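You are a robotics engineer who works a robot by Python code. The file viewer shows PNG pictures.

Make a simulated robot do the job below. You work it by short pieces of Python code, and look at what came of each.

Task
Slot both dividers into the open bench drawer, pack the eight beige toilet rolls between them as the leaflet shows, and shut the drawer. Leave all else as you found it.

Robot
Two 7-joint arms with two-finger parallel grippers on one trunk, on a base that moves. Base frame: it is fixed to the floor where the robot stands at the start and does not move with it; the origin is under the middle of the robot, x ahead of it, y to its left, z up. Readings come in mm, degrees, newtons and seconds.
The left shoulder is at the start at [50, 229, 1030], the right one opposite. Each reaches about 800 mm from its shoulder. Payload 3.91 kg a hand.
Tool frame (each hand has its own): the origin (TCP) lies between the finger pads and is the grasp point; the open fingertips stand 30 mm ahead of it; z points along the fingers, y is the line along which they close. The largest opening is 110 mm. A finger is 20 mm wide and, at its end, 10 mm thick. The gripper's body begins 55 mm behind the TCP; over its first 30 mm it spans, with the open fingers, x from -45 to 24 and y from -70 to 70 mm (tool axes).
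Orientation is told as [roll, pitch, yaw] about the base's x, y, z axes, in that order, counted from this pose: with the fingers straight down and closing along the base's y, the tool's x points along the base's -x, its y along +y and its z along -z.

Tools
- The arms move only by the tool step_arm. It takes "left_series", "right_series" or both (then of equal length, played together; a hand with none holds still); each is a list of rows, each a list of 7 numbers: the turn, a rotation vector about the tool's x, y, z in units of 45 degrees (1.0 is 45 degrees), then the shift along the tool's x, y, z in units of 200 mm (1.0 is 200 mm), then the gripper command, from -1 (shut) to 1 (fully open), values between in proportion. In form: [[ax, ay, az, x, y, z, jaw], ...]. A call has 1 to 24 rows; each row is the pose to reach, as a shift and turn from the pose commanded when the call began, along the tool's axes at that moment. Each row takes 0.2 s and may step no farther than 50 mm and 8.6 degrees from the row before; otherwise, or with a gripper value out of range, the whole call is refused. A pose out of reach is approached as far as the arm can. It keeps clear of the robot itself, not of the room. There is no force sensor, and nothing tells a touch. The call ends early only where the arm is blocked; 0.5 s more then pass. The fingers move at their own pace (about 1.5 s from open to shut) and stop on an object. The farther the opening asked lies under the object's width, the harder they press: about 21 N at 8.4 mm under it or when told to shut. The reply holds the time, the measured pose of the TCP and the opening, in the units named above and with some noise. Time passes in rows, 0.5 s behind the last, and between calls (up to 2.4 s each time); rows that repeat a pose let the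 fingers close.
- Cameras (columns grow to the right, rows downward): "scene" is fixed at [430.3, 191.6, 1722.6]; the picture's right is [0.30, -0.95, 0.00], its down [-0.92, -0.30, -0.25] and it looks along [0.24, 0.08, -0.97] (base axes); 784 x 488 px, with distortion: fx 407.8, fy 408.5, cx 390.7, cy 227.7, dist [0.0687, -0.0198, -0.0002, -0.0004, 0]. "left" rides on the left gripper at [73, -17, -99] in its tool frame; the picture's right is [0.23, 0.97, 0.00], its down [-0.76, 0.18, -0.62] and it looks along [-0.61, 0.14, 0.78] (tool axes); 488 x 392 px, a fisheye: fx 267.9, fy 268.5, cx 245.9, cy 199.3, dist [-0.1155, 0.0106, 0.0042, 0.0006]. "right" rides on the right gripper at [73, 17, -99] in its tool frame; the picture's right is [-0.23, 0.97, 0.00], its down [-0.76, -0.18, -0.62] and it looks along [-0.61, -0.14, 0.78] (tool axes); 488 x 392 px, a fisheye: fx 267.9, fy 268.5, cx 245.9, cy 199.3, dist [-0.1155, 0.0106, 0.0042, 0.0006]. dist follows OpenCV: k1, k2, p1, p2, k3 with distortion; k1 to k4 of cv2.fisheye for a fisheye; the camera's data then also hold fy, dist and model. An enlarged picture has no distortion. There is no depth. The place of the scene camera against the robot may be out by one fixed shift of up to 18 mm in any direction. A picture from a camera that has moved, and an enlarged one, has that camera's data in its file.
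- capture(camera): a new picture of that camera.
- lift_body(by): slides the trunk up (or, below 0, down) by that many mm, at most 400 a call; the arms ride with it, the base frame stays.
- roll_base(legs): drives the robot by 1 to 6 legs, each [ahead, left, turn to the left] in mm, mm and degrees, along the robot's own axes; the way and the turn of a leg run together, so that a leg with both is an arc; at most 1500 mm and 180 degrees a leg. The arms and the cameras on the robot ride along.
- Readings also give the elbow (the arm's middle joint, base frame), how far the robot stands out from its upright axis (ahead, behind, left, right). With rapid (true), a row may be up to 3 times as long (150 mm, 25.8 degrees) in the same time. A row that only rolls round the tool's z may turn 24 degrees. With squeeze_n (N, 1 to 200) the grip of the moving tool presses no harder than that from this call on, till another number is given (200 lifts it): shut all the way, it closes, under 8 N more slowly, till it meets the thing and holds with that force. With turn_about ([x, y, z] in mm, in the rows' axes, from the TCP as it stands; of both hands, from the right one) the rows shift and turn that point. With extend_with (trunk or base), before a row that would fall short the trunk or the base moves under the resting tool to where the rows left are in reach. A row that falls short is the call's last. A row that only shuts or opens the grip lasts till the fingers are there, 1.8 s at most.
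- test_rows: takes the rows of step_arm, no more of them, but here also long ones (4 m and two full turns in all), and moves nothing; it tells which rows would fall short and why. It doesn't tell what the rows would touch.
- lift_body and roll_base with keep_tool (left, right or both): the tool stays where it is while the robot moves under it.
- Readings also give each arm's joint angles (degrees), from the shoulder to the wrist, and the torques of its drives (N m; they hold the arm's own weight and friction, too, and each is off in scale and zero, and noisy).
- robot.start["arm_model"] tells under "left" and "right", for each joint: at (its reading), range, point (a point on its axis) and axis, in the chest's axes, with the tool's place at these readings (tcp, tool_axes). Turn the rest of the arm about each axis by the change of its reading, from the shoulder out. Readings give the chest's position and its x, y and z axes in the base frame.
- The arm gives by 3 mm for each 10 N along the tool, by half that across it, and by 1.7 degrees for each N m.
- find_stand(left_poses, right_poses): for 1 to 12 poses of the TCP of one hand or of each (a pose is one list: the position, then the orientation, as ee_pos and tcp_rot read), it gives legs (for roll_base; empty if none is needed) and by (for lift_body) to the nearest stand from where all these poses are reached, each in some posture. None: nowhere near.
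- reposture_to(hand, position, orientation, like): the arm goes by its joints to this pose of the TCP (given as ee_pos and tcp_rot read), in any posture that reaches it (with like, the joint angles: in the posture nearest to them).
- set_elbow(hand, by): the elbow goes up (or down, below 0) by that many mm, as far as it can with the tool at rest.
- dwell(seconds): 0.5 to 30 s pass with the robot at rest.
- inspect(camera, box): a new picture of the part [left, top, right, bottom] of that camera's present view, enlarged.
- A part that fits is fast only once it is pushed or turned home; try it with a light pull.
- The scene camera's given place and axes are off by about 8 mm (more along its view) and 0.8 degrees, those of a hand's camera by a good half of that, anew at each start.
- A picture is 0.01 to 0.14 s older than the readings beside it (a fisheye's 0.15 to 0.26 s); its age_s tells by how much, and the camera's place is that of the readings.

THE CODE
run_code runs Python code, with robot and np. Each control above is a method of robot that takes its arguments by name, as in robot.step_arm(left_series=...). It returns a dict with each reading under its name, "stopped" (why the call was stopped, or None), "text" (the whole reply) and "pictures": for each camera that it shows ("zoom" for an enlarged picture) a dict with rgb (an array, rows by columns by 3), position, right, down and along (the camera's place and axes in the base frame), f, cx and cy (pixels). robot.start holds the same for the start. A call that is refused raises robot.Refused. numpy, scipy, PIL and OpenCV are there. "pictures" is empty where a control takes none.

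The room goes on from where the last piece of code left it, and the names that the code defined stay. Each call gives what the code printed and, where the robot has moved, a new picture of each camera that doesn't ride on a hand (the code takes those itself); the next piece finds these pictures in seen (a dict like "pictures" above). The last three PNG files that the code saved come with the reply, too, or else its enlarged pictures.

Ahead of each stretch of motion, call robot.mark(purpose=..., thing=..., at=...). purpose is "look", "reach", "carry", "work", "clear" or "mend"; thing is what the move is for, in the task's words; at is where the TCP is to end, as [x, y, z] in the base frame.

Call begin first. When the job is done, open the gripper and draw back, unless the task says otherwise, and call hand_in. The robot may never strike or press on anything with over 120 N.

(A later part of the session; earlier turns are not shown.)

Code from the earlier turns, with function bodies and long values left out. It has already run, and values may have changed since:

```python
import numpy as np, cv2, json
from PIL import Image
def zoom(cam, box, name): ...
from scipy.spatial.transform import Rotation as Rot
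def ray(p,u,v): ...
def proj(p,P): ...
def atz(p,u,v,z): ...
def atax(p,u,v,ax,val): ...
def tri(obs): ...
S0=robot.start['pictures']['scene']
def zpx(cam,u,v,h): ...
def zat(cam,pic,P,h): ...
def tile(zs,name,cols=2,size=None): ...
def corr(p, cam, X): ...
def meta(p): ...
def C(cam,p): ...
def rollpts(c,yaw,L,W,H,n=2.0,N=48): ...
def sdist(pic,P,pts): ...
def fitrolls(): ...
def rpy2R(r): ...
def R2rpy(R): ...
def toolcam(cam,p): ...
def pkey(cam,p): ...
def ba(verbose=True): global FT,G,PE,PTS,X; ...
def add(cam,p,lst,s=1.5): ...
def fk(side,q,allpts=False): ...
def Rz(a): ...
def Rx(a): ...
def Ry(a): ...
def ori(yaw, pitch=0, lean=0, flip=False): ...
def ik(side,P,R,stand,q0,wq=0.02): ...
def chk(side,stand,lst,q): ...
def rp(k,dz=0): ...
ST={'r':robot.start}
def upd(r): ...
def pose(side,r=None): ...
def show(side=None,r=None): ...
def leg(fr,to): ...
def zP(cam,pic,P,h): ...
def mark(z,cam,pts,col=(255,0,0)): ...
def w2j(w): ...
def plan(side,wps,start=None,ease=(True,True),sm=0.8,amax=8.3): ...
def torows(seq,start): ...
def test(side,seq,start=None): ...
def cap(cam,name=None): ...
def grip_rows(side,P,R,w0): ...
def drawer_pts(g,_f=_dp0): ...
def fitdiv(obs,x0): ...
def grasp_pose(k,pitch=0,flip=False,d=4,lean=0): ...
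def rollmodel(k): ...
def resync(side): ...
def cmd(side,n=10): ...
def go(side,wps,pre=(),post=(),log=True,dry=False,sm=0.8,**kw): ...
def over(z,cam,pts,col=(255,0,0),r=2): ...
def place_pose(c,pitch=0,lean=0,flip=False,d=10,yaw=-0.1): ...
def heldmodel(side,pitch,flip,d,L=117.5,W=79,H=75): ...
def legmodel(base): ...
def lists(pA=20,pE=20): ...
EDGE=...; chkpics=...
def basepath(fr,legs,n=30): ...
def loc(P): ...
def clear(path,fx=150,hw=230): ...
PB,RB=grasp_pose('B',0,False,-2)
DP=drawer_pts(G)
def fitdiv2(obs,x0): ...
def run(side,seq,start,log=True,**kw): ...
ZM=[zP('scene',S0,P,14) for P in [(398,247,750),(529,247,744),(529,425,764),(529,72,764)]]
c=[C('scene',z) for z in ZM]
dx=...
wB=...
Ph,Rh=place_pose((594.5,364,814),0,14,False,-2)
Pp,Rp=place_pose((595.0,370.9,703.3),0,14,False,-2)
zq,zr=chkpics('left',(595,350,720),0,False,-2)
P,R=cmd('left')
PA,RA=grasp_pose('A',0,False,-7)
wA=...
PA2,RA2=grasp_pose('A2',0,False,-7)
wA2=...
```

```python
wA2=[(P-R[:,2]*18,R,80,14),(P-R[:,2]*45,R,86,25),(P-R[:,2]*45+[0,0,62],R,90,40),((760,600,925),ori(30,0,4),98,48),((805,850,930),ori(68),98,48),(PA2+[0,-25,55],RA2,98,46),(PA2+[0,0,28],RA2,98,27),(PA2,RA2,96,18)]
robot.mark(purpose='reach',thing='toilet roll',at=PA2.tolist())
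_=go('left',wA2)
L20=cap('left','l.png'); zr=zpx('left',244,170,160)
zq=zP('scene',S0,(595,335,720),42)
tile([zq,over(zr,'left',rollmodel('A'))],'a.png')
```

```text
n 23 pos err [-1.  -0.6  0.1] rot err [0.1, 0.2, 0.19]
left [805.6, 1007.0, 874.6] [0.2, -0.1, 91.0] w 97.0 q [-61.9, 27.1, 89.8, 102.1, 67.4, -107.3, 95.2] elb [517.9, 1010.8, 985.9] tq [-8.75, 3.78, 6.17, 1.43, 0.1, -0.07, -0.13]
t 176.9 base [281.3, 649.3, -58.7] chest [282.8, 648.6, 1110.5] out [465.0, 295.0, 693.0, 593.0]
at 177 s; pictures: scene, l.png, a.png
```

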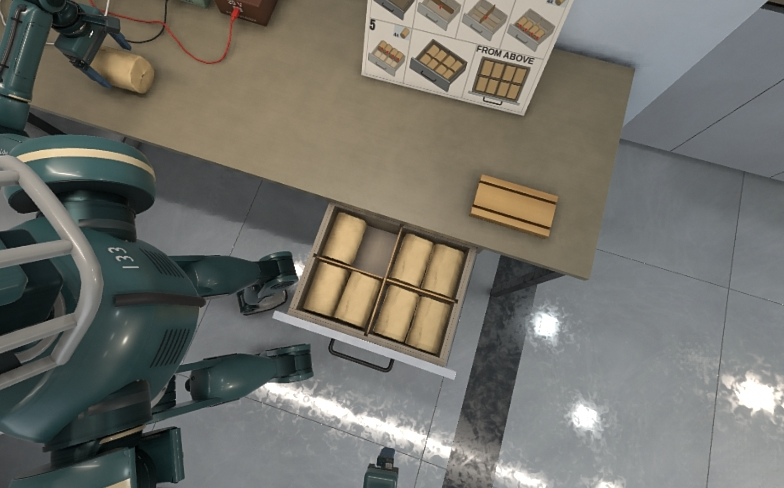

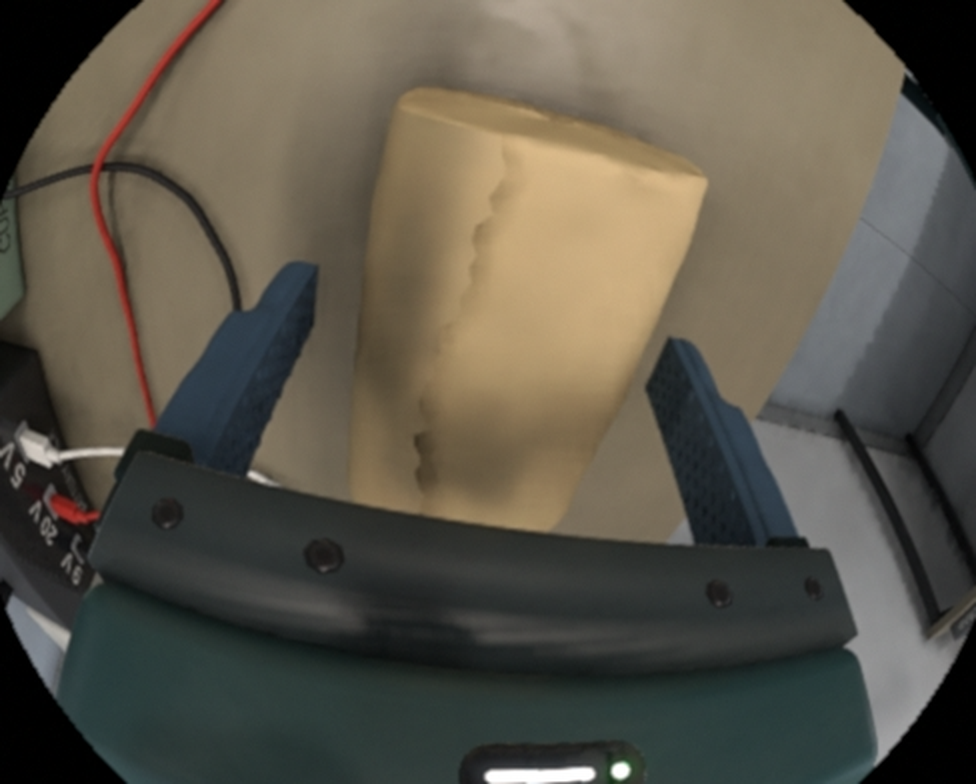

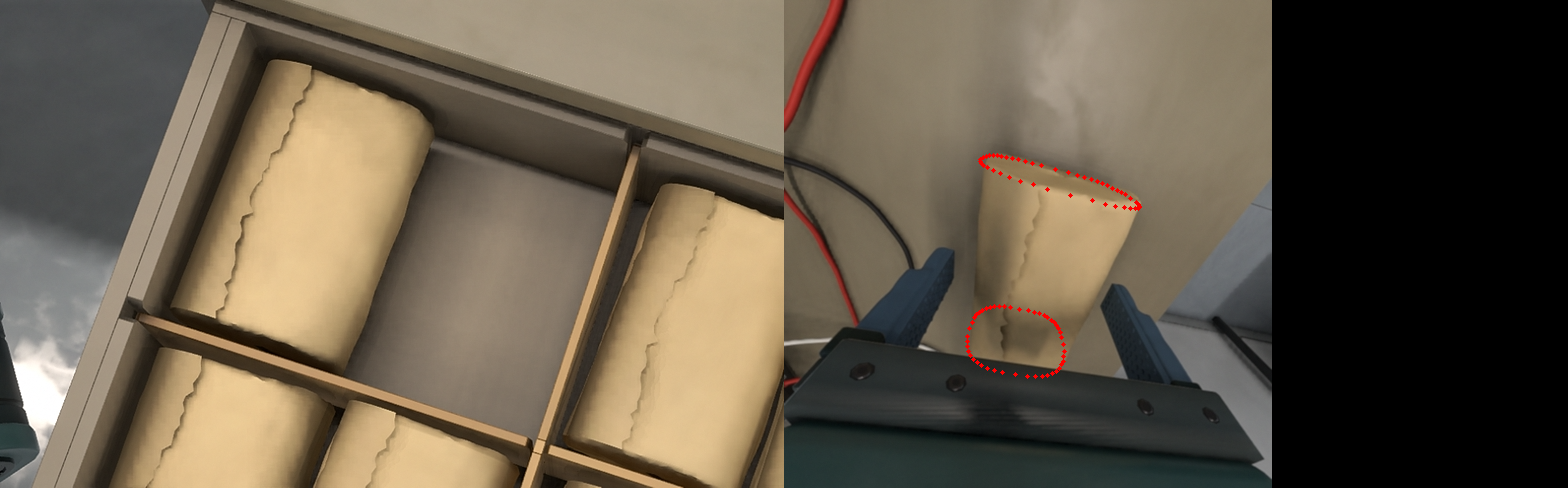

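```python
c=C('scene',zq)
print('B right side',[atz(c,u,v,697) for u,v in [(434,133),(390,255),(346,372)]],'left',[atz(c,u,v,712) for u,v in [(268,62),(220,190),(171,310)]])
print('divider left face',atz(c,632,146,744.4),atz(c,536,438,744.4),'long',atz(c,143,314,744.4),atz(c,531,440,744.4))
P,R=cmd('left')
Ph,Rh=place_pose((594.5,296,814),0,0,False,-7)
wC=[(P+[0,0,22],R,None,14),(P+[0,-80,52],ori(80),None,36),((800,750,928),ori(56),None,47),((745,520,925),ori(24),None,47),(Ph+[10,15,62],Rh,None,46),(Ph+[-3,0,25],Rh,None,26),(Ph,Rh,None,18)]
s=go('left',wC,dry=True)
```

```text
B right side [array([653.5, 337.4, 697. ]), array([594.8, 338. , 697. ]), array([539.7, 339.4, 697. ])] left [array([658.4, 415.9, 712. ]), array([596.9, 416.3, 712. ]), array([540.3, 418.3, 712. ])]
divider left face [663.1 248.6 744.4] [532.2 248.9 744.4] long [531.2 421.7 744.4] [530.8 250.6 744.4]
23 rows NOT RUN: left hand would fall short: row 19, 20, 21, 22, 23 (row 19: joint 1, 2 at its end (1 is at the shoulder); short by 30.0 mm and 3.0 degrees; another posture of the arm reaches the last pose; with extend_with the robot looks for a place from which the rows are in reach)
at 177 s; pictures: scene
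```

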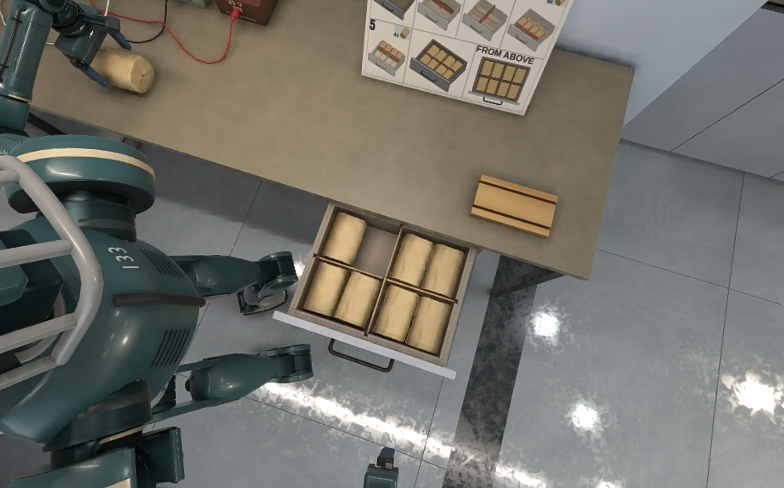

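```python
def tst(w):
    st=cmd('left'); seq=plan('left',w,start=st)
    return len(seq),robot.test_rows(left_series=torows(seq[:24],st))['text'][:150]
def lean_out(yaw,a,dirdeg):
    # tilt the hand so that the fingers point outward along dirdeg
    ax=np.array([np.sin(np.radians(dirdeg)),-np.cos(np.radians(dirdeg)),0]); return Rot.from_rotvec(ax*np.radians(a)).as_matrix()@ori(yaw)
VAR={}
for z in (900,925):
  for x1,x2 in ((800,745),(860,790),(760,700)):
    for a in (0,12):
        w=[(P+[0,0,20],R,None,14),((x1+3,P[1]-80,z),lean_out(80,a/2,35),None,38),((x1,750,z),lean_out(56,a,5),None,48),((x2,520,915),lean_out(24,a/2,-40),None,48),(Ph+[14,15,58],Rh,None,47),(Ph+[-3,0,25],Rh,None,28),(Ph,Rh,None,20)]
        VAR[(z,x1,a)]=w; print(z,x1,a,tst(w))
```

```text
900 800 0 (22, 'left hand would fall short: row 18, 19, 20, 21, 22 (row 18: joint 1, 2 at its end (1 is at the shoulder); short by 15.0 mm and 1.0 degrees; another po')
900 800 12 (22, 'left hand would fall short: row 18, 19, 20, 21, 22 (row 18: joint 1, 2 at its end (1 is at the shoulder); short by 13.0 mm and 1.0 degrees; another po')
900 860 0 (23, 'left hand would fall short: row 19, 20, 21, 22, 23 (row 19: joint 1, 2 at its end (1 is at the shoulder); short by 13.0 mm and 1.0 degrees; another po')
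900 860 12 (23, 'left hand would fall short: row 19, 20, 21, 22, 23 (row 19: joint 1, 2 at its end (1 is at the shoulder); short by 12.0 mm and 1.0 degrees; another po')
900 760 0 (22, 'left hand would fall short: row 18, 19, 20, 21, 22 (row 18: joint 1, 2 at its end (1 is at the shoulder); short by 16.0 mm and 2.0 degrees; another po')
900 760 12 (22, 'left hand would fall short: row 8, 9, 10, 11, 12, 13, 14, 15, 16, 17, 18, 19, 20, 21 (row 8: joint 4 at its end (1 is at the shoulder); short by 12.0 ')
925 800 0 (22, 'left hand would fall short: row 18, 19, 20, 21, 22 (row 18: joint 1, 2 at its end (1 is at the shoulder); short by 13.0 mm and 1.0 degrees; another po')
925 800 12 (22, 'left hand would fall short: row 18, 19, 20, 21, 22 (row 18: joint 1, 2 at its end (1 is at the shoulder); short by 12.0 mm and 1.0 degrees; another po')
925 860 0 (23, 'left hand would fall short: row 19, 20, 21, 22, 23 (row 19: joint 1, 2 at its end (1 is at the shoulder); short by 13.0 mm and 1.0 degrees; another po')
925 860 12 (23, 'left hand would fall short: row 19, 20, 21, 22, 23 (row 19: joint 1, 2 at its end (1 is at the shoulder); short by 11.0 mm and 1.0 degrees; another po')
925 760 0 (22, 'left hand would fall short: row 18, 19, 20, 21, 22 (row 18: joint 1, 2 at its end (1 is at the shoulder); short by 15.0 mm and 1.0 degrees; another po')
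925 760 12 (22, 'left hand would fall short: row 8, 9, 10, 11, 12, 13, 14, 15, 16, 17, 18, 19, 20, 21, 22 (row 8: joint 4 at its end (1 is at the shoulder); short by 1')
at 177 s; pictures: scene
```

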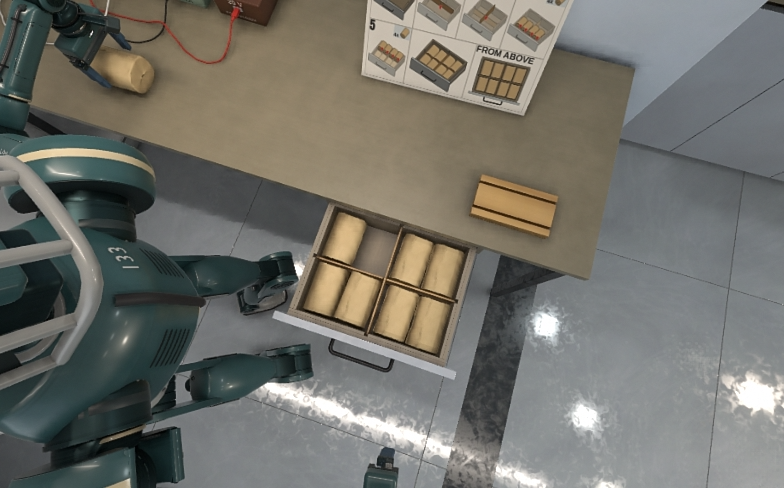

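```python
def stand(): 
    r=ST['r']; c=r['chest position']; return (c[0],c[1],np.degrees(np.arctan2(r['chest axes'][0][1],r['chest axes'][0][0])),c[2])
def sim(q0,q1,n=8):
    bx,by,bh,bz=stand()
    for s in np.linspace(0,1,n+1):
        p,r,pts,_=fk('left',q0+(q1-q0)*s,True); w=lambda v:Rz(bh)@v+[bx,by,bz]
        print('  %.2f'%s,w(p).round(0),'tilt %.0f'%np.degrees(np.arccos(-r[2,2])),'elbow',w(pts[3]).round(0))
qn=np.array(ST['r']['left_joint angles']); print(stand())
for Pm,ym in [((805,830,930),65),((800,700,930),50),((790,600,930),35)]:
    qm=qn
    for s in np.linspace(0.2,1,5):
        qm,e,el,d=ik('left',P+[0,0,55]+(np.array(Pm)-P-[0,0,55])*s,ori(91+(ym-91)*s),stand(),np.r_[-60,qm[1:]])
    for Pe,ye,qq in [((745,520,930),24,[80,70,-85,115,85,-95,120]),((620,330,930),0,[85,25,-88,92,85,-100,125])]:
        qe,e2,el2,d2=ik('left',Pe,ori(ye),stand(),np.array(qq,float))
        print(Pm,qm.round(0),round(e,1),'->',Pe,qe.round(0),round(e2,1)); sim(qm,qe,6)
```

```text
(282.8, 648.6, np.float64(-58.38574135306418), 1110.5)
(805, 830, 930) [ -63.   41.   85.  125.   80. -112.  108.] 1.3 -> (745, 520, 930) [ 83.  79. -81. 125.  90. -93. 129.] 0.0
  0.00 [805. 830. 929.] tilt 0 elbow [ 588. 1007. 1009.]
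  0.17 [792. 693. 887.] tilt 15 elbow [648. 949. 950.]
  0.33 [760. 579. 893.] tilt 21 elbow [708. 882. 936.]
  0.50 [726. 512. 913.] tilt 20 elbow [757. 827. 962.]
  0.67 [711. 488. 926.] tilt 13 elbow [ 790.  796. 1011.]
  0.83 [721. 494. 931.] tilt 5 elbow [ 804.  794. 1065.]
code89:8: RuntimeWarning: invalid value encountered in arccos
  print('  %.2f'%s,w(p).round(0),'tilt %.0f'%np.degrees(np.arccos(-r[2,2])),'elbow',w(pts[3]).round(0))
  1.00 [745. 520. 930.] tilt nan elbow [ 802.  815. 1104.]
(805, 830, 930) [ -63.   41.   85.  125.   80. -112.  108.] 1.3 -> (620, 330, 930) [ 85.  35. -83. 103.  87. -96. 126.] 0.0
  0.00 [805. 830. 929.] tilt 0 elbow [ 588. 1007. 1009.]
  0.17 [785. 712. 855.] tilt 21 elbow [616. 950. 926.]
  0.33 [744. 571. 840.] tilt 35 elbow [657. 865. 878.]
  0.50 [684. 453. 868.] tilt 40 elbow [702. 769. 875.]
  0.67 [622. 379. 903.] tilt 35 elbow [742. 681. 916.]
  0.83 [591. 344. 920.] tilt 20 elbow [769. 615. 993.]
  1.00 [620. 330. 930.] tilt nan elbow [ 779.  583. 1092.]
(800, 700, 930) [ -59.   62.   72.  129.   85. -106.  121.] 0.0 -> (745, 520, 930) [ 83.  79. -81. 125.  90. -93. 129.] 0.0
  0.00 [800. 700. 930.] tilt nan elbow [ 687.  966. 1037.]
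  0.17 [775. 630. 910.] tilt 9 elbow [ 717.  925. 1004.]
  0.33 [748. 571. 908.] tilt 12 elbow [748. 881. 996.]
  0.50 [729. 532. 914.] tilt 12 elbow [ 774.  843. 1010.]
  0.67 [721. 513. 921.] tilt 8 elbow [ 792.  818. 1039.]
  0.83 [728. 510. 926.] tilt 4 elbow [ 801.  809. 1074.]
  1.00 [745. 520. 930.] tilt nan elbow [ 802.  815. 1104.]
(800, 700, 930) [ -59.   62.   72.  129.   85. -106.  121.] 0.0 -> (620, 330, 930) [ 85.  35. -83. 103.  87. -96. 126.] 0.0
  0.00 [800. 700. 930.] tilt nan elbow [ 687.  966. 1037.]
  0.17 [778. 645. 885.] tilt 15 elbow [692. 933. 974.]
  0.33 [742. 560. 863.] tilt 27 elbow [709. 871. 927.]
  0.50 [692. 470. 870.] tilt 32 elbow [735. 789. 912.]
  0.67 [639. 399. 892.] tilt 30 elbow [760. 703. 937.]
  0.83 [606. 355. 912.] tilt 18 elbow [ 778.  630. 1000.]
  1.00 [620. 330. 930.] tilt nan elbow [ 779.  583. 1092.]
(790, 600, 930) [-62.  83.  66. 126.  90. -95. 123.] 0.0 -> (745, 520, 930) [ 83.  79. -81. 125.  90. -93. 129.] 0.0
  0.00 [790. 600. 930.] tilt nan elbow [ 762.  898. 1095.]
  0.17 [780. 588. 922.] tilt 3 elbow [ 765.  892. 1080.]
  0.33 [767. 571. 916.] tilt 5 elbow [ 771.  879. 1069.]
  0.50 [755. 552. 914.] tilt 7 elbow [ 780.  862. 1064.]
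  0.67 [745. 535. 916.] tilt 6 elbow [ 789.  843. 1069.]
  0.83 [741. 524. 922.] tilt 4 elbow [ 797.  826. 1082.]
  1.00 [745. 520. 930.] tilt nan elbow [ 802.  815. 1104.]
(790, 600, 930) [-62.  83.  66. 126.  90. -95. 123.] 0.0 -> (620, 330, 930) [ 85.  35. -83. 103.  87. -96. 126.] 0.0
  0.00 [790. 600. 930.] tilt nan elbow [ 762.  898. 1095.]
  0.17 [792. 603. 902.] tilt 9 elbow [ 748.  909. 1049.]
  0.33 [770. 564. 872.] tilt 19 elbow [746. 883. 994.]
  0.50 [726. 493. 862.] tilt 27 elbow [757. 820. 956.]
  0.67 [672. 419. 876.] tilt 28 elbow [773. 734. 956.]
  0.83 [627. 363. 901.] tilt 18 elbow [ 785.  647. 1004.]
  1.00 [620. 330. 930.] tilt nan elbow [ 779.  583. 1092.]
at 177 s; pictures: none, as the robot has not moved
```

```python
_=go('left',[],pre=[(PA2,RA2,w2j(88))],post=[-1.0,-1.0,-1.0],squeeze_n=5)
P,R=cmd('left')
if 52<ST['r']['left_grip_width']<76:
    robot.mark(purpose='carry',thing='toilet roll',at=[595,297,750])
    _=go('left',[(P+[0,0,22],R,None,13),(P+[0,-70,52],ori(82),None,34),((800,690,935),ori(50),None,44)])
    L21=cap('left','l.png')
    qm=np.array(ST['r']['left_joint angles'])
    Pe=(735,505,932); qe,e2,el2,d2=ik('left',Pe,ori(22),stand(),np.array([78,70,-85,120,85,-95,125.])); print(qe,e2); sim(qm,qe,6)
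```

```text
n 4 pos err [1.1 0.4 0.4] rot err [0.1, 0.2, 0.29]
left [807.7, 1008.0, 874.9] [0.2, -0.1, 91.1] w 64.0 q [-61.8, 27.1, 89.7, 102.1, 67.4, -107.2, 95.2] elb [517.9, 1010.8, 985.9] tq [-8.78, 4.19, 5.96, 0.83, 0.09, -0.08, -0.21]
t 180.0 base [281.3, 649.3, -58.7] chest [282.9, 648.6, 1110.5] out [465.0, 295.0, 693.0, 593.0]
n 11 pos err [-0.4 -0.5 -1.3] rot err [-0.01, 0.14, 0.2]
left [799.6, 689.5, 933.7] [0.1, 0.1, 50.2] w 62.9 q [-55.4, 63.5, 69.6, 129.3, 85.5, -107.8, 123.4] elb [700.9, 957.2, 1034.9] tq [2.75, 5.05, 5.81, -0.1, 0.1, 0.06, -0.17]
t 182.7 base [281.3, 649.3, -58.7] chest [283.6, 648.9, 1109.1] out [465.0, 295.0, 574.0, 593.0]
[ 82.9  74.9 -79.5 124.5  90.6 -94.1 129.8] 0.001181857599842736
  0.00 [800. 690. 935.] tilt 0 elbow [ 698.  958. 1034.]
  0.17 [775. 627. 915.] tilt 8 elbow [ 724.  920. 1003.]
  0.33 [750. 571. 912.] tilt 12 elbow [751. 877. 994.]
  0.50 [729. 531. 916.] tilt 12 elbow [ 775.  839. 1005.]
  0.67 [718. 508. 922.] tilt 9 elbow [ 794.  811. 1032.]
  0.83 [720. 500. 927.] tilt 5 elbow [ 804.  796. 1066.]
  1.00 [735. 505. 932.] tilt nan elbow [ 807.  796. 1100.]
at 183 s; pictures: scene, l.png
```

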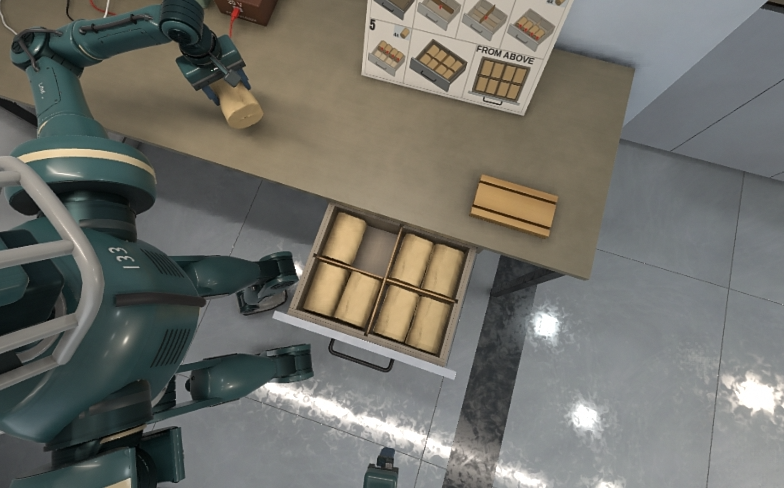

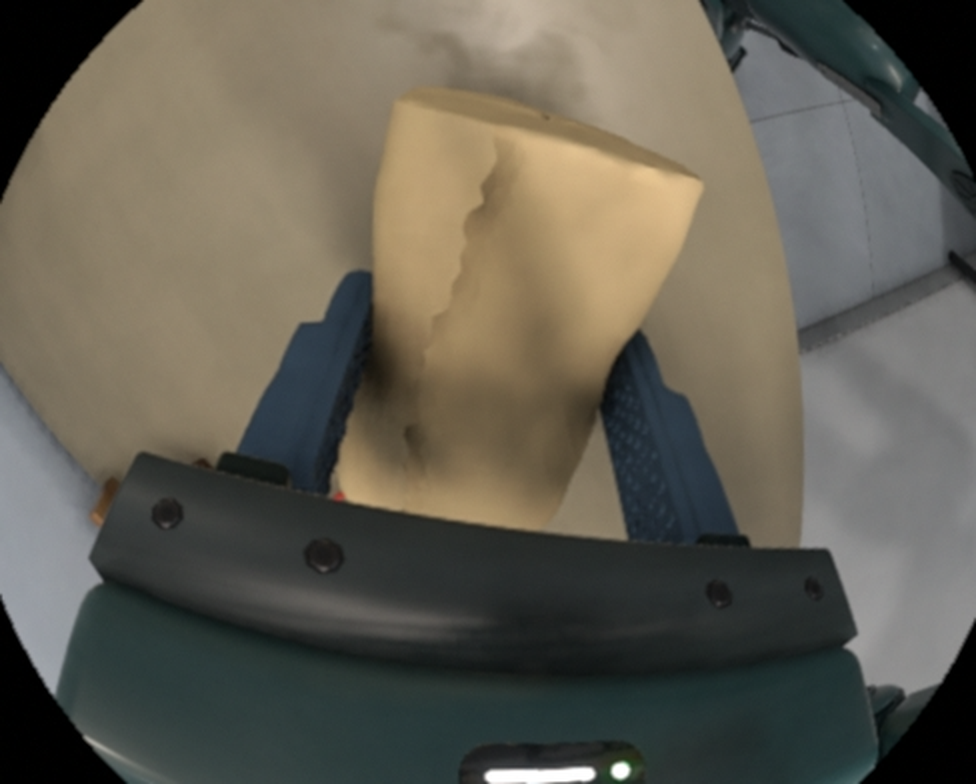

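```python
r=upd(robot.reposture_to(hand='left',position=[735,505,932],orientation=[0,0,22],like=[float(v) for v in qe])); show('left')
resync('left')
if not r.get('stopped') and r['left_grip_width']>50 and r['left_joint angles'][0]>40:
    _=go('left',[(Ph+[12,25,62],Rh,None,42),(Ph+[-3,0,25],Rh,None,24),(Ph,Rh,None,16)])
    L22=cap('left','l.png'); zq,zr=chkpics('left',(595,310,790),0,False,-7)
```

```text
left [735.0, 505.3, 930.6] [0.0, 0.1, 22.2] w 62.9 q [75.1, 74.5, -71.6, 124.5, 89.1, -95.5, 129.9] elb [807.9, 796.8, 1093.5] tq [11.89, 1.9, 6.62, -0.56, 0.17, -0.14, -0.18]
t 187.7 base [281.3, 649.3, -58.7] chest [284.0, 647.4, 1111.9] out [465.0, 295.0, 588.0, 593.0]
n 10 pos err [-1.2 -1.7  1.1] rot err [0.1, -0.3, -0.5]
left [593.3, 294.3, 852.1] [0.1, -0.3, -0.6] w 62.9 q [77.0, 26.0, -84.9, 94.1, 78.0, -90.4, 125.4] elb [752.7, 549.3, 1043.7] tq [19.41, 0.2, 6.79, 0.64, 0.08, 0.05, -0.2]
t 190.0 base [281.3, 649.3, -58.7] chest [284.2, 649.8, 1108.5] out [524.0, 295.0, 408.0, 593.0]
at 190 s; pictures: scene, l.png, a.png
```

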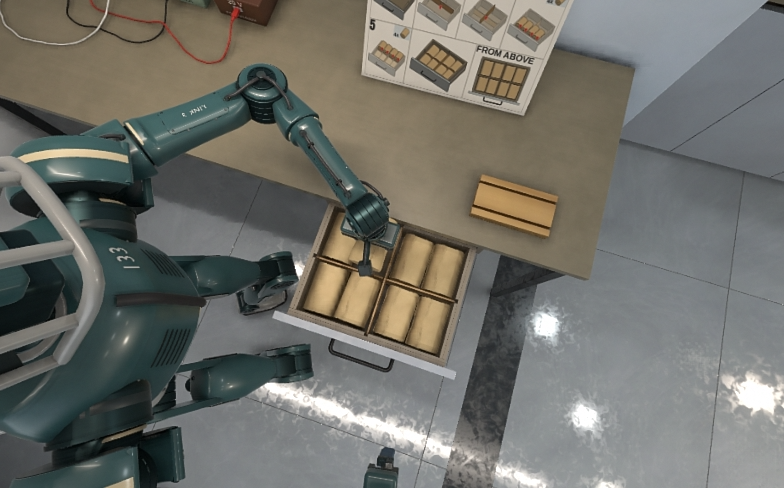

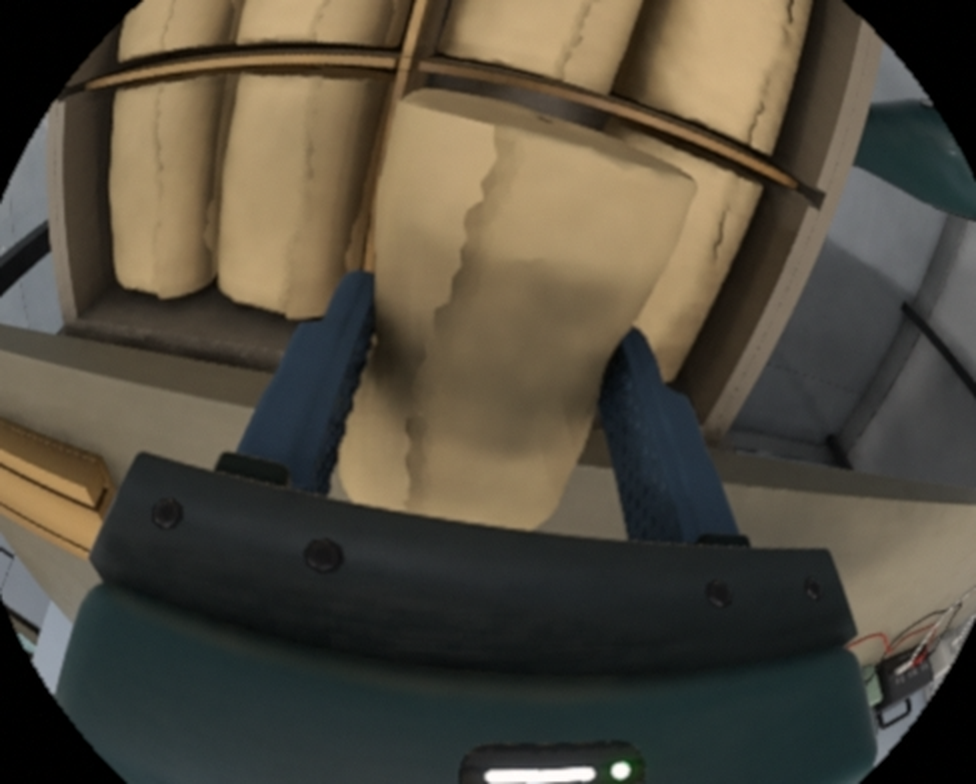

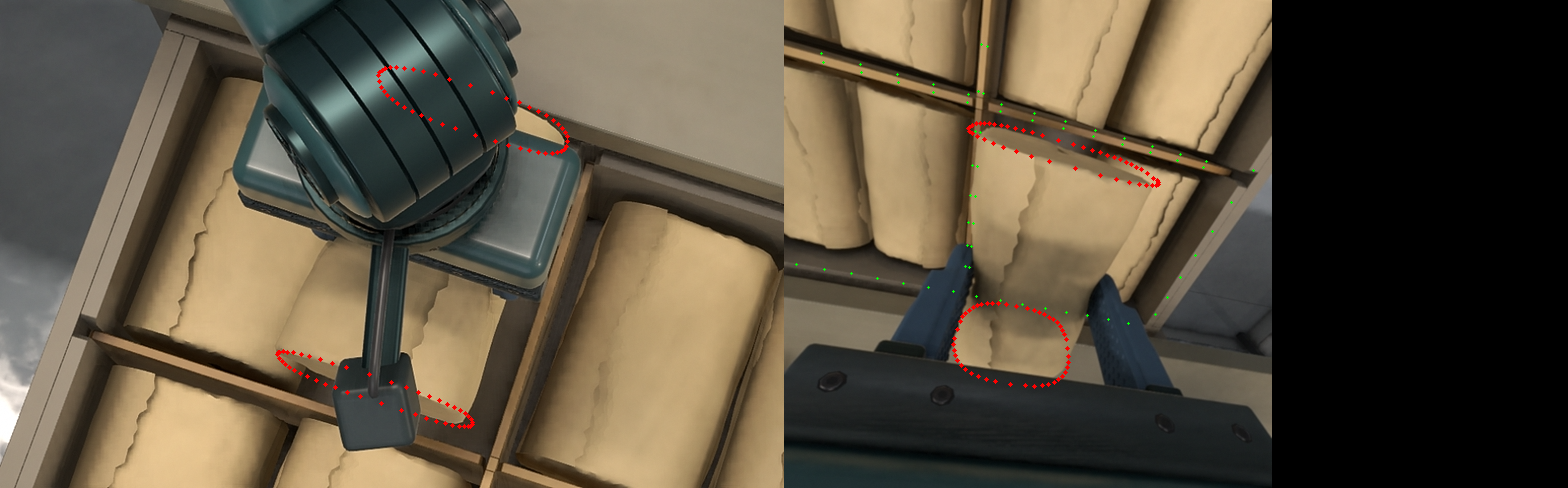

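```python
Pp,Rp=np.array([595.5,298.3,749.5]),Rh
_=go('left',[(Pp+[0,-1.5,70],Rp,None,16),(Pp+[0,-1,25],Rp,None,18),(Pp,Rp,None,10)],post=[w2j(73),w2j(73)])
L23=cap('left','l.png'); zq,zr=chkpics('left',(595,310,720),0,False,-7)
R33=cap('right')
tile([zP('left',L23,(590,250,744),30),zP('right',R33,(595,250,744),10)],'b.png')
```

```text
n 11 pos err [-0.9  0.5  0.8] rot err [0.0, 0.0, -0.1]
left [594.6, 298.8, 750.3] [0.0, 0.0, -0.2] w 72.2 q [67.2, 24.5, -89.7, 87.3, 69.5, -80.0, 122.7] elb [738.7, 558.4, 999.1] tq [17.88, 0.24, 5.92, 1.25, 0.1, -0.13, -0.15]
t 192.5 base [281.3, 649.3, -58.7] chest [283.8, 650.1, 1110.7] out [522.0, 295.0, 399.0, 593.0]
at 193 s; pictures: scene, l.png, a.png, b.png
```

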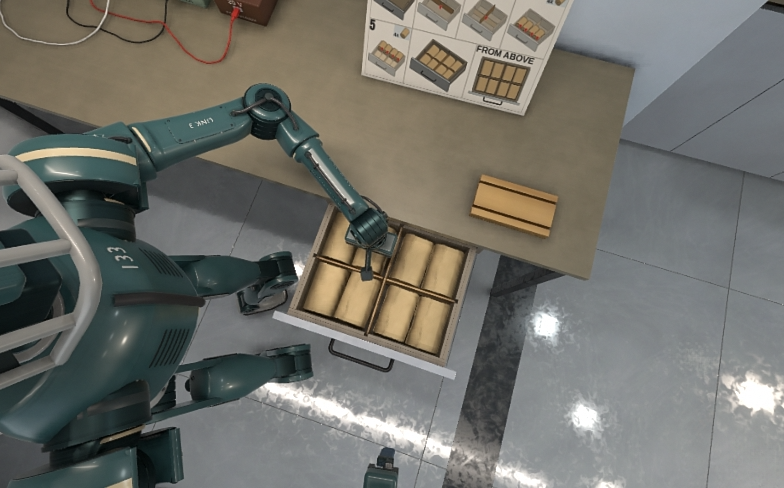

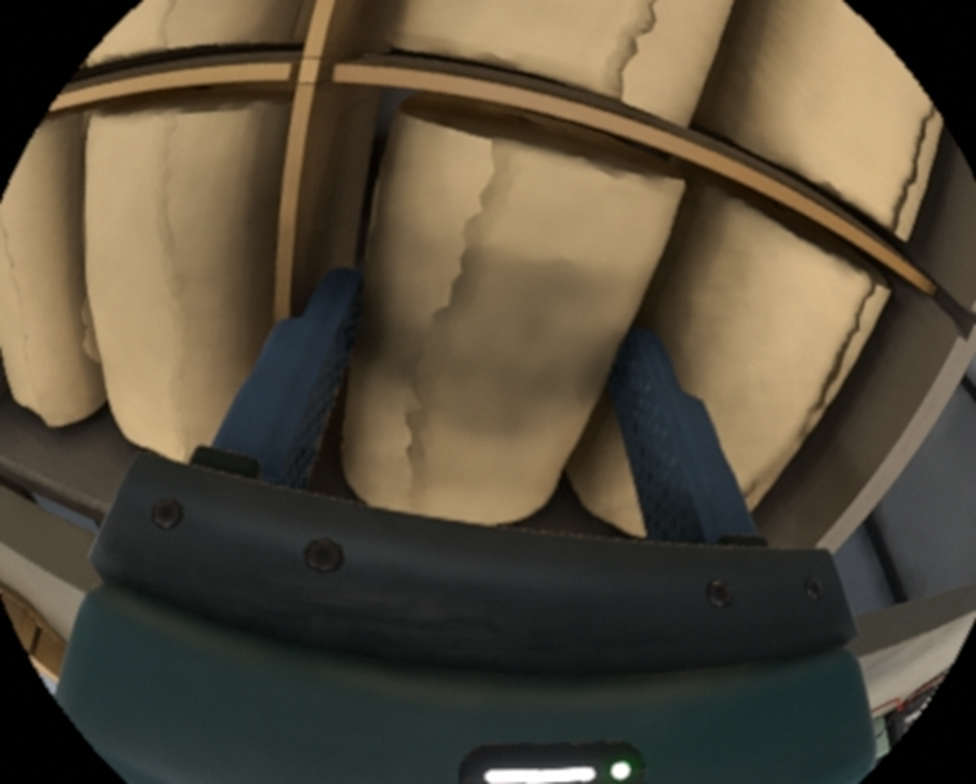

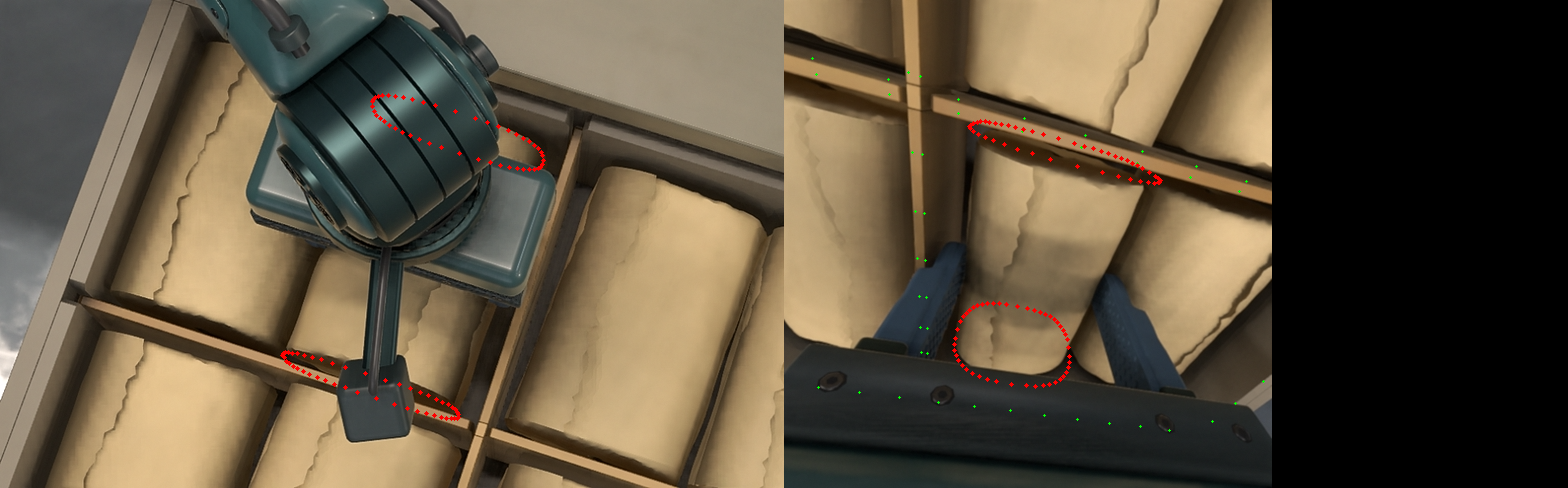

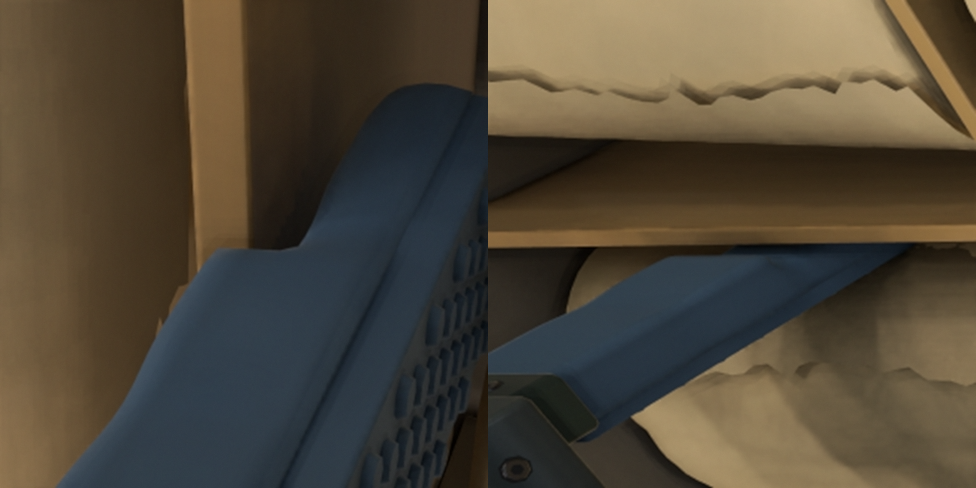

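```python
P,R=cmd('left')
robot.mark(purpose='clear',thing='toilet roll',at=[690,450,920])
_=go('left',[(P+[0,0.5,34],R,None,12),(P+[0,3,85],R,None,32),((690,450,920),R,110,45)])
zq=zP('scene',S0,(510,247,720),90); Image.fromarray(zq['rgb']).resize((1568,976),Image.LANCZOS).save('a.png')
R34=cap('right')
ZH=[zP('right',R34,P,h) for P,h in [((330,176,706),16),((330,318,706),16),((529,247,744),12),((680,60,750),16)]]
tile(ZH,'b.png')
ZHs=[zP('scene',S0,P,h) for P,h in [((335,176,706),12),((335,318,706),12),((680,50,760),12),((680,440,760),12)]]
tile(ZHs,'c.png')
```

```text
n 10 pos err [1.2 1.9 2.8] rot err [0.0, 0.28, -0.06]
left [691.2, 451.9, 922.8] [0.0, 0.3, -0.2] w 110.0 q [79.3, 61.2, -77.5, 121.5, 87.5, -95.1, 117.8] elb [811.9, 723.5, 1083.7] tq [13.8, 0.29, 6.06, -0.57, 0.09, -0.17, -0.21]
t 194.9 base [281.3, 649.3, -58.7] chest [283.8, 650.2, 1111.0] out [465.0, 295.0, 556.0, 593.0]
at 195 s; pictures: scene, a.png, b.png, c.png
```

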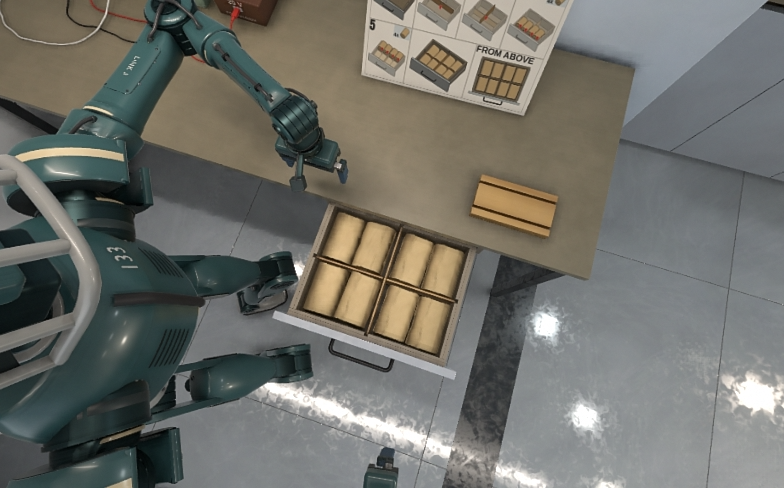

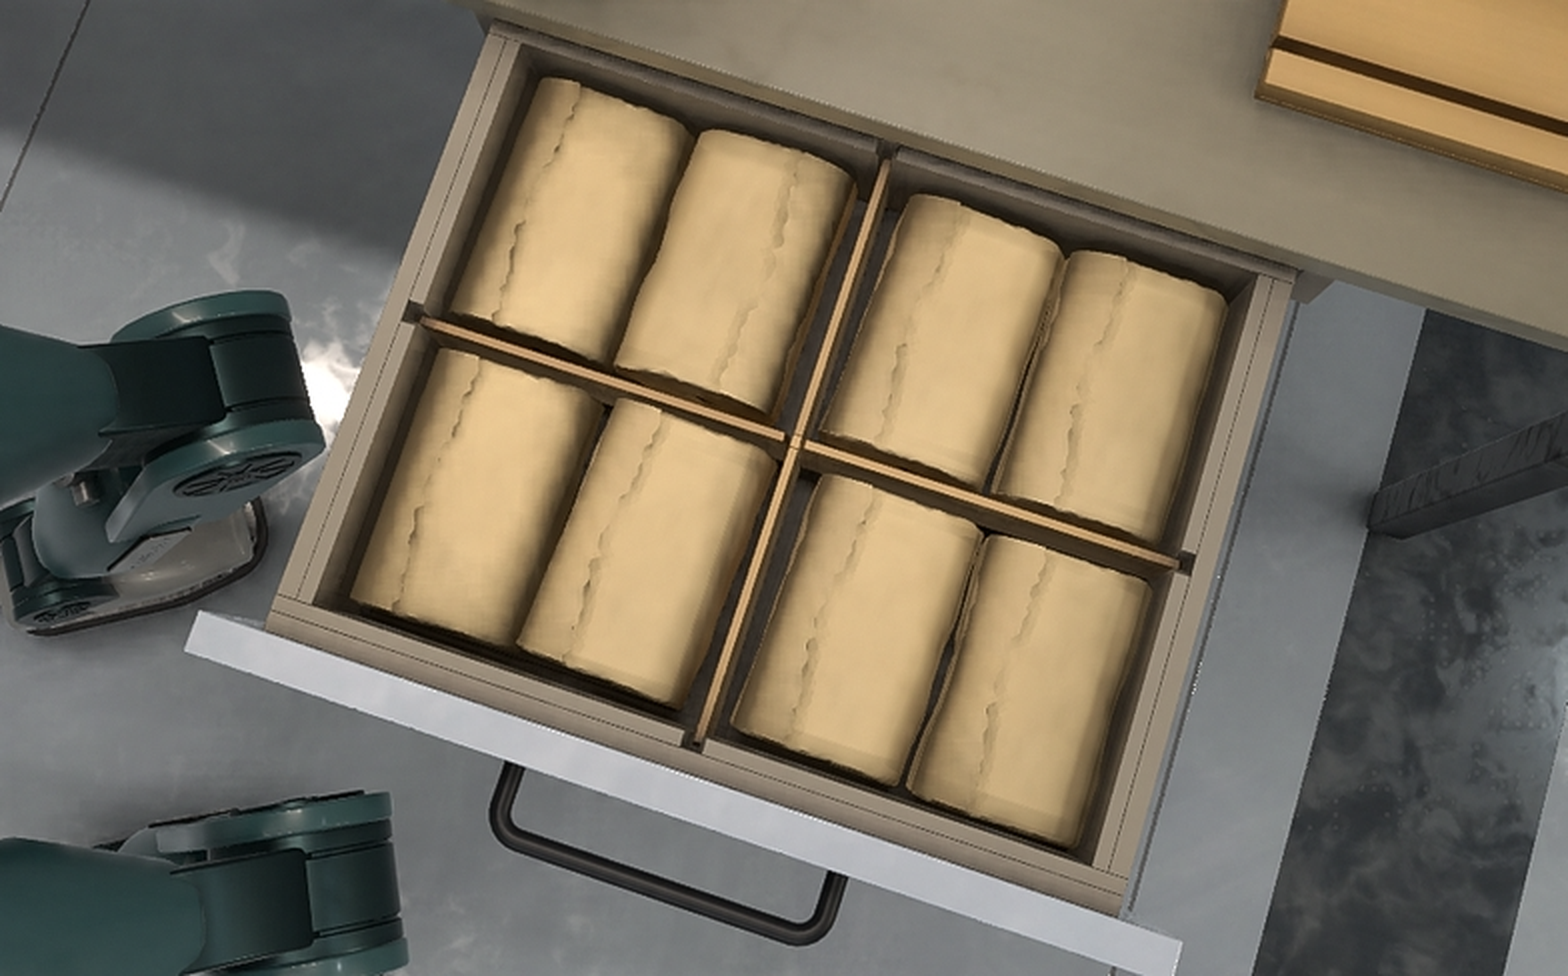

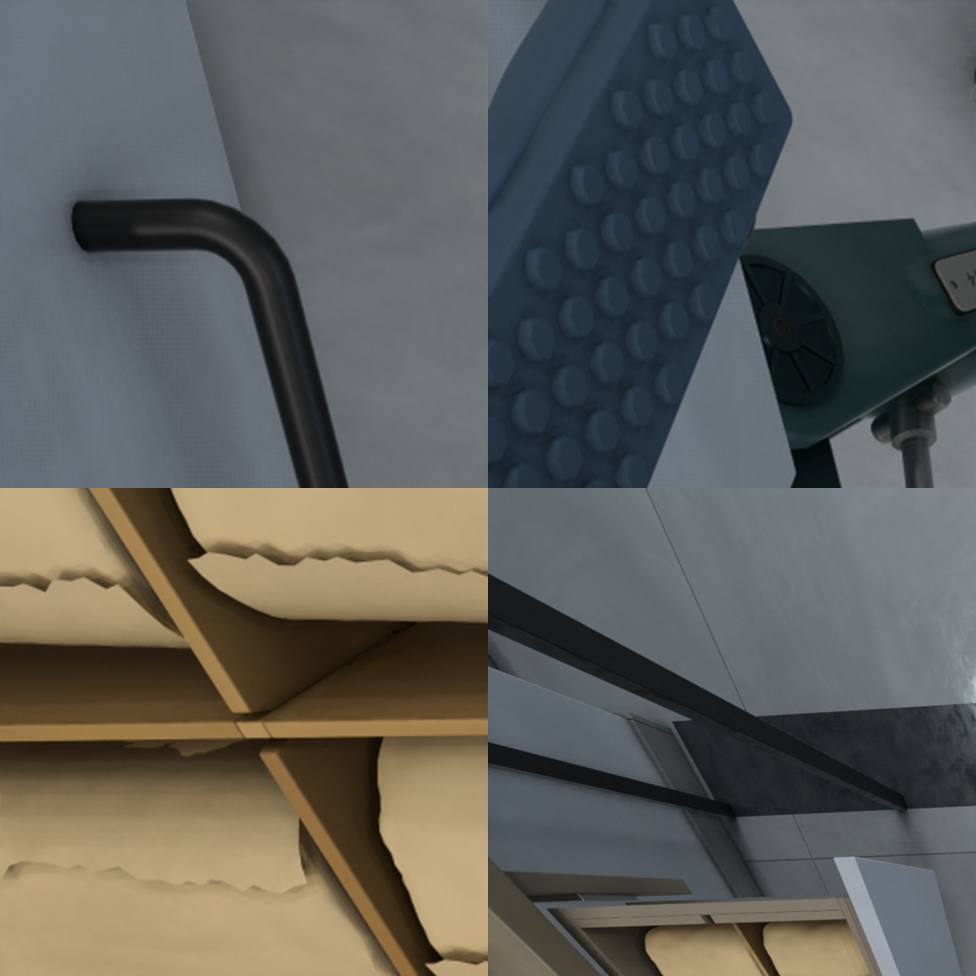

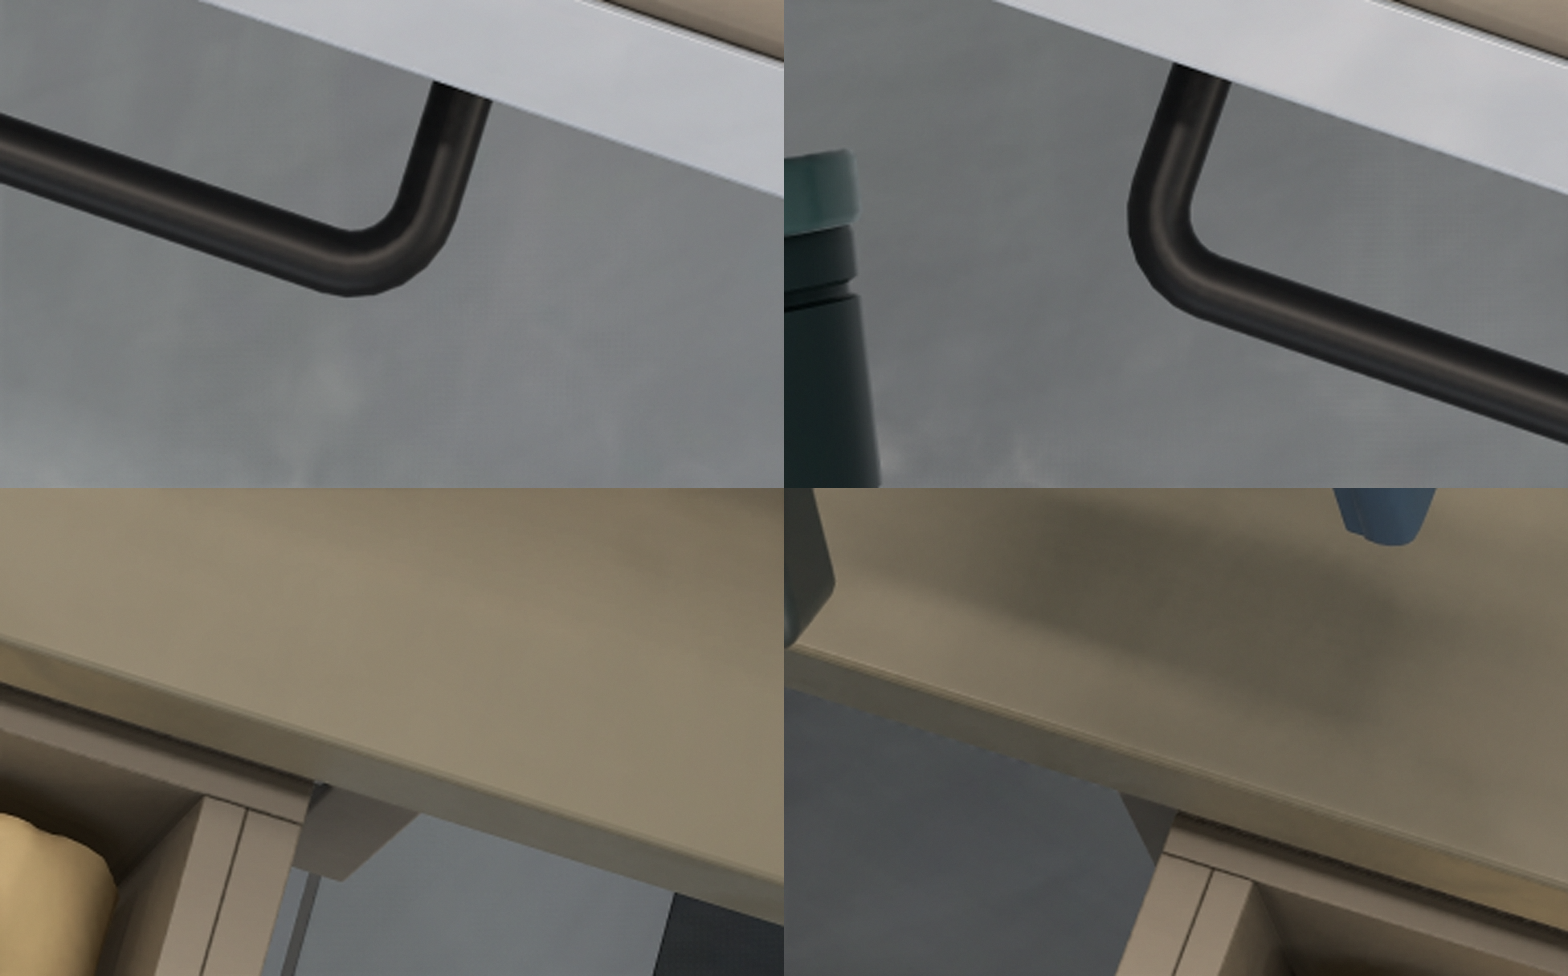

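```python
cs=[C('scene',z) for z in ZHs]; ch=[C('right',z) for z in ZH]
# bar: intersect scene plane with right camera's plane
def plane(c,p1,p2):
    o,d1=ray(c,*p1); _,d2=ray(c,*p2); n=np.cross(d1,d2); n/=np.linalg.norm(n); return n,n@o
n1,d1=plane(cs[0],(0,147),(290,250)); n2,d2=plane(ch[0],(277,300),(328,488))
BAR=np.linalg.solve(np.array([n1,n2,[0,1,0]]),[d1,d2,200]); print('bar',BAR, atz(cs[1],700,380,BAR[2]),'root',atax(ch[0],80,226,2,BAR[2]))
print('housing corner',tri([(cs[2],342,881-488),(ch[3],686-488,880-488)]))
print('panel front now',atz(cs[0],200,0,767),atz(cs[0],784,197,767))
zr=zP('right',R34,(595,290,720),30); zs_=zP('scene',S0,(595,290,720),40)
M=np.r_[rollpts([595,297,701.9],0,117.5,79,75,2.7),rollpts([596,377,701.9],0,117.5,79,75,2.7),rollpts([595,197,701.9],0,117.5,79,75,2.7)]
tile([over(zs_,'scene',M,r=1),over(zr,'right',M,r=1)],'a.png')
```

```text
bar [329.3 200.  702.7] [329.9 265.2 702.7] root [365.1 171.5 702.7]
housing corner (array([684.7,  31.1, 631.8]), [0.5, 0.5])
panel front now [363.8 214.5 767. ] [363.8 125.  767. ]
at 195 s; pictures: a.png
```

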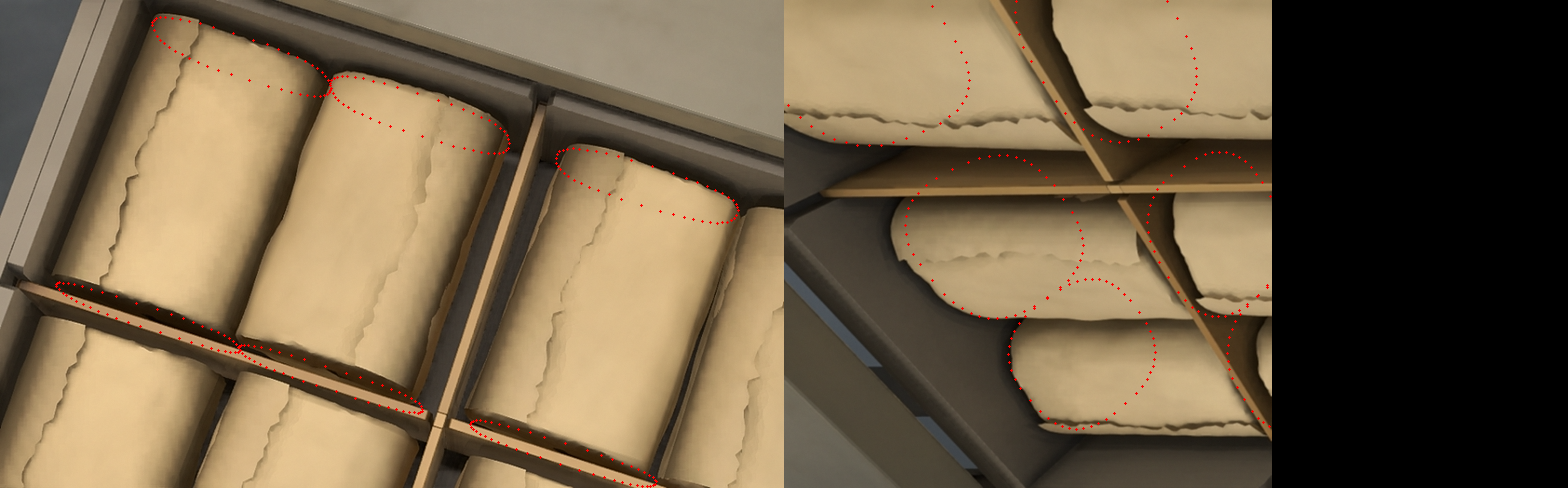

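```python
upd(ST['r']); resync('right')
RHd=ori(89.9,0,-33); PHd=np.array([329.5,247,702.7])-RHd[:,2]*16
wH=[(PHd-RHd[:,2]*85+[0,-8,10],RHd,32,42),(PHd-RHd[:,2]*35,RHd,30,24),(PHd,RHd,30,14)]
s=go('right',wH+[(PHd+[303,0,0],RHd,30,100)],dry=True)
robot.mark(purpose='reach',thing='drawer',at=PHd.tolist())
_=go('right',wH)
R35=cap('right','r.png')
bar=np.array([[329.5,y,702.7] for y in range(180,320,10)])
tile([over(zpx('right',244,170,100),'right',bar)],'a.png',cols=1)
```

```text
15 rows NOT RUN: every row is in reach
n 12 pos err [-1.  -1.  -1.6] rot err [-0.0, -0.1, -0.1]
right [319.8, 246.0, 714.5] [-33.1, 0.0, 89.8] w 55.1 q [55.5, 63.2, -99.9, 117.1, -132.0, 30.3, 100.5] elb [-46.5, 236.8, 1019.1] tq [7.76, 5.21, 4.63, 3.61, -0.21, -0.62, 0.07]
t 197.9 base [281.3, 649.3, -58.7] chest [283.8, 650.2, 1111.1] out [448.0, 295.0, 555.0, 562.0]
at 199 s; pictures: scene, r.png, a.png
```

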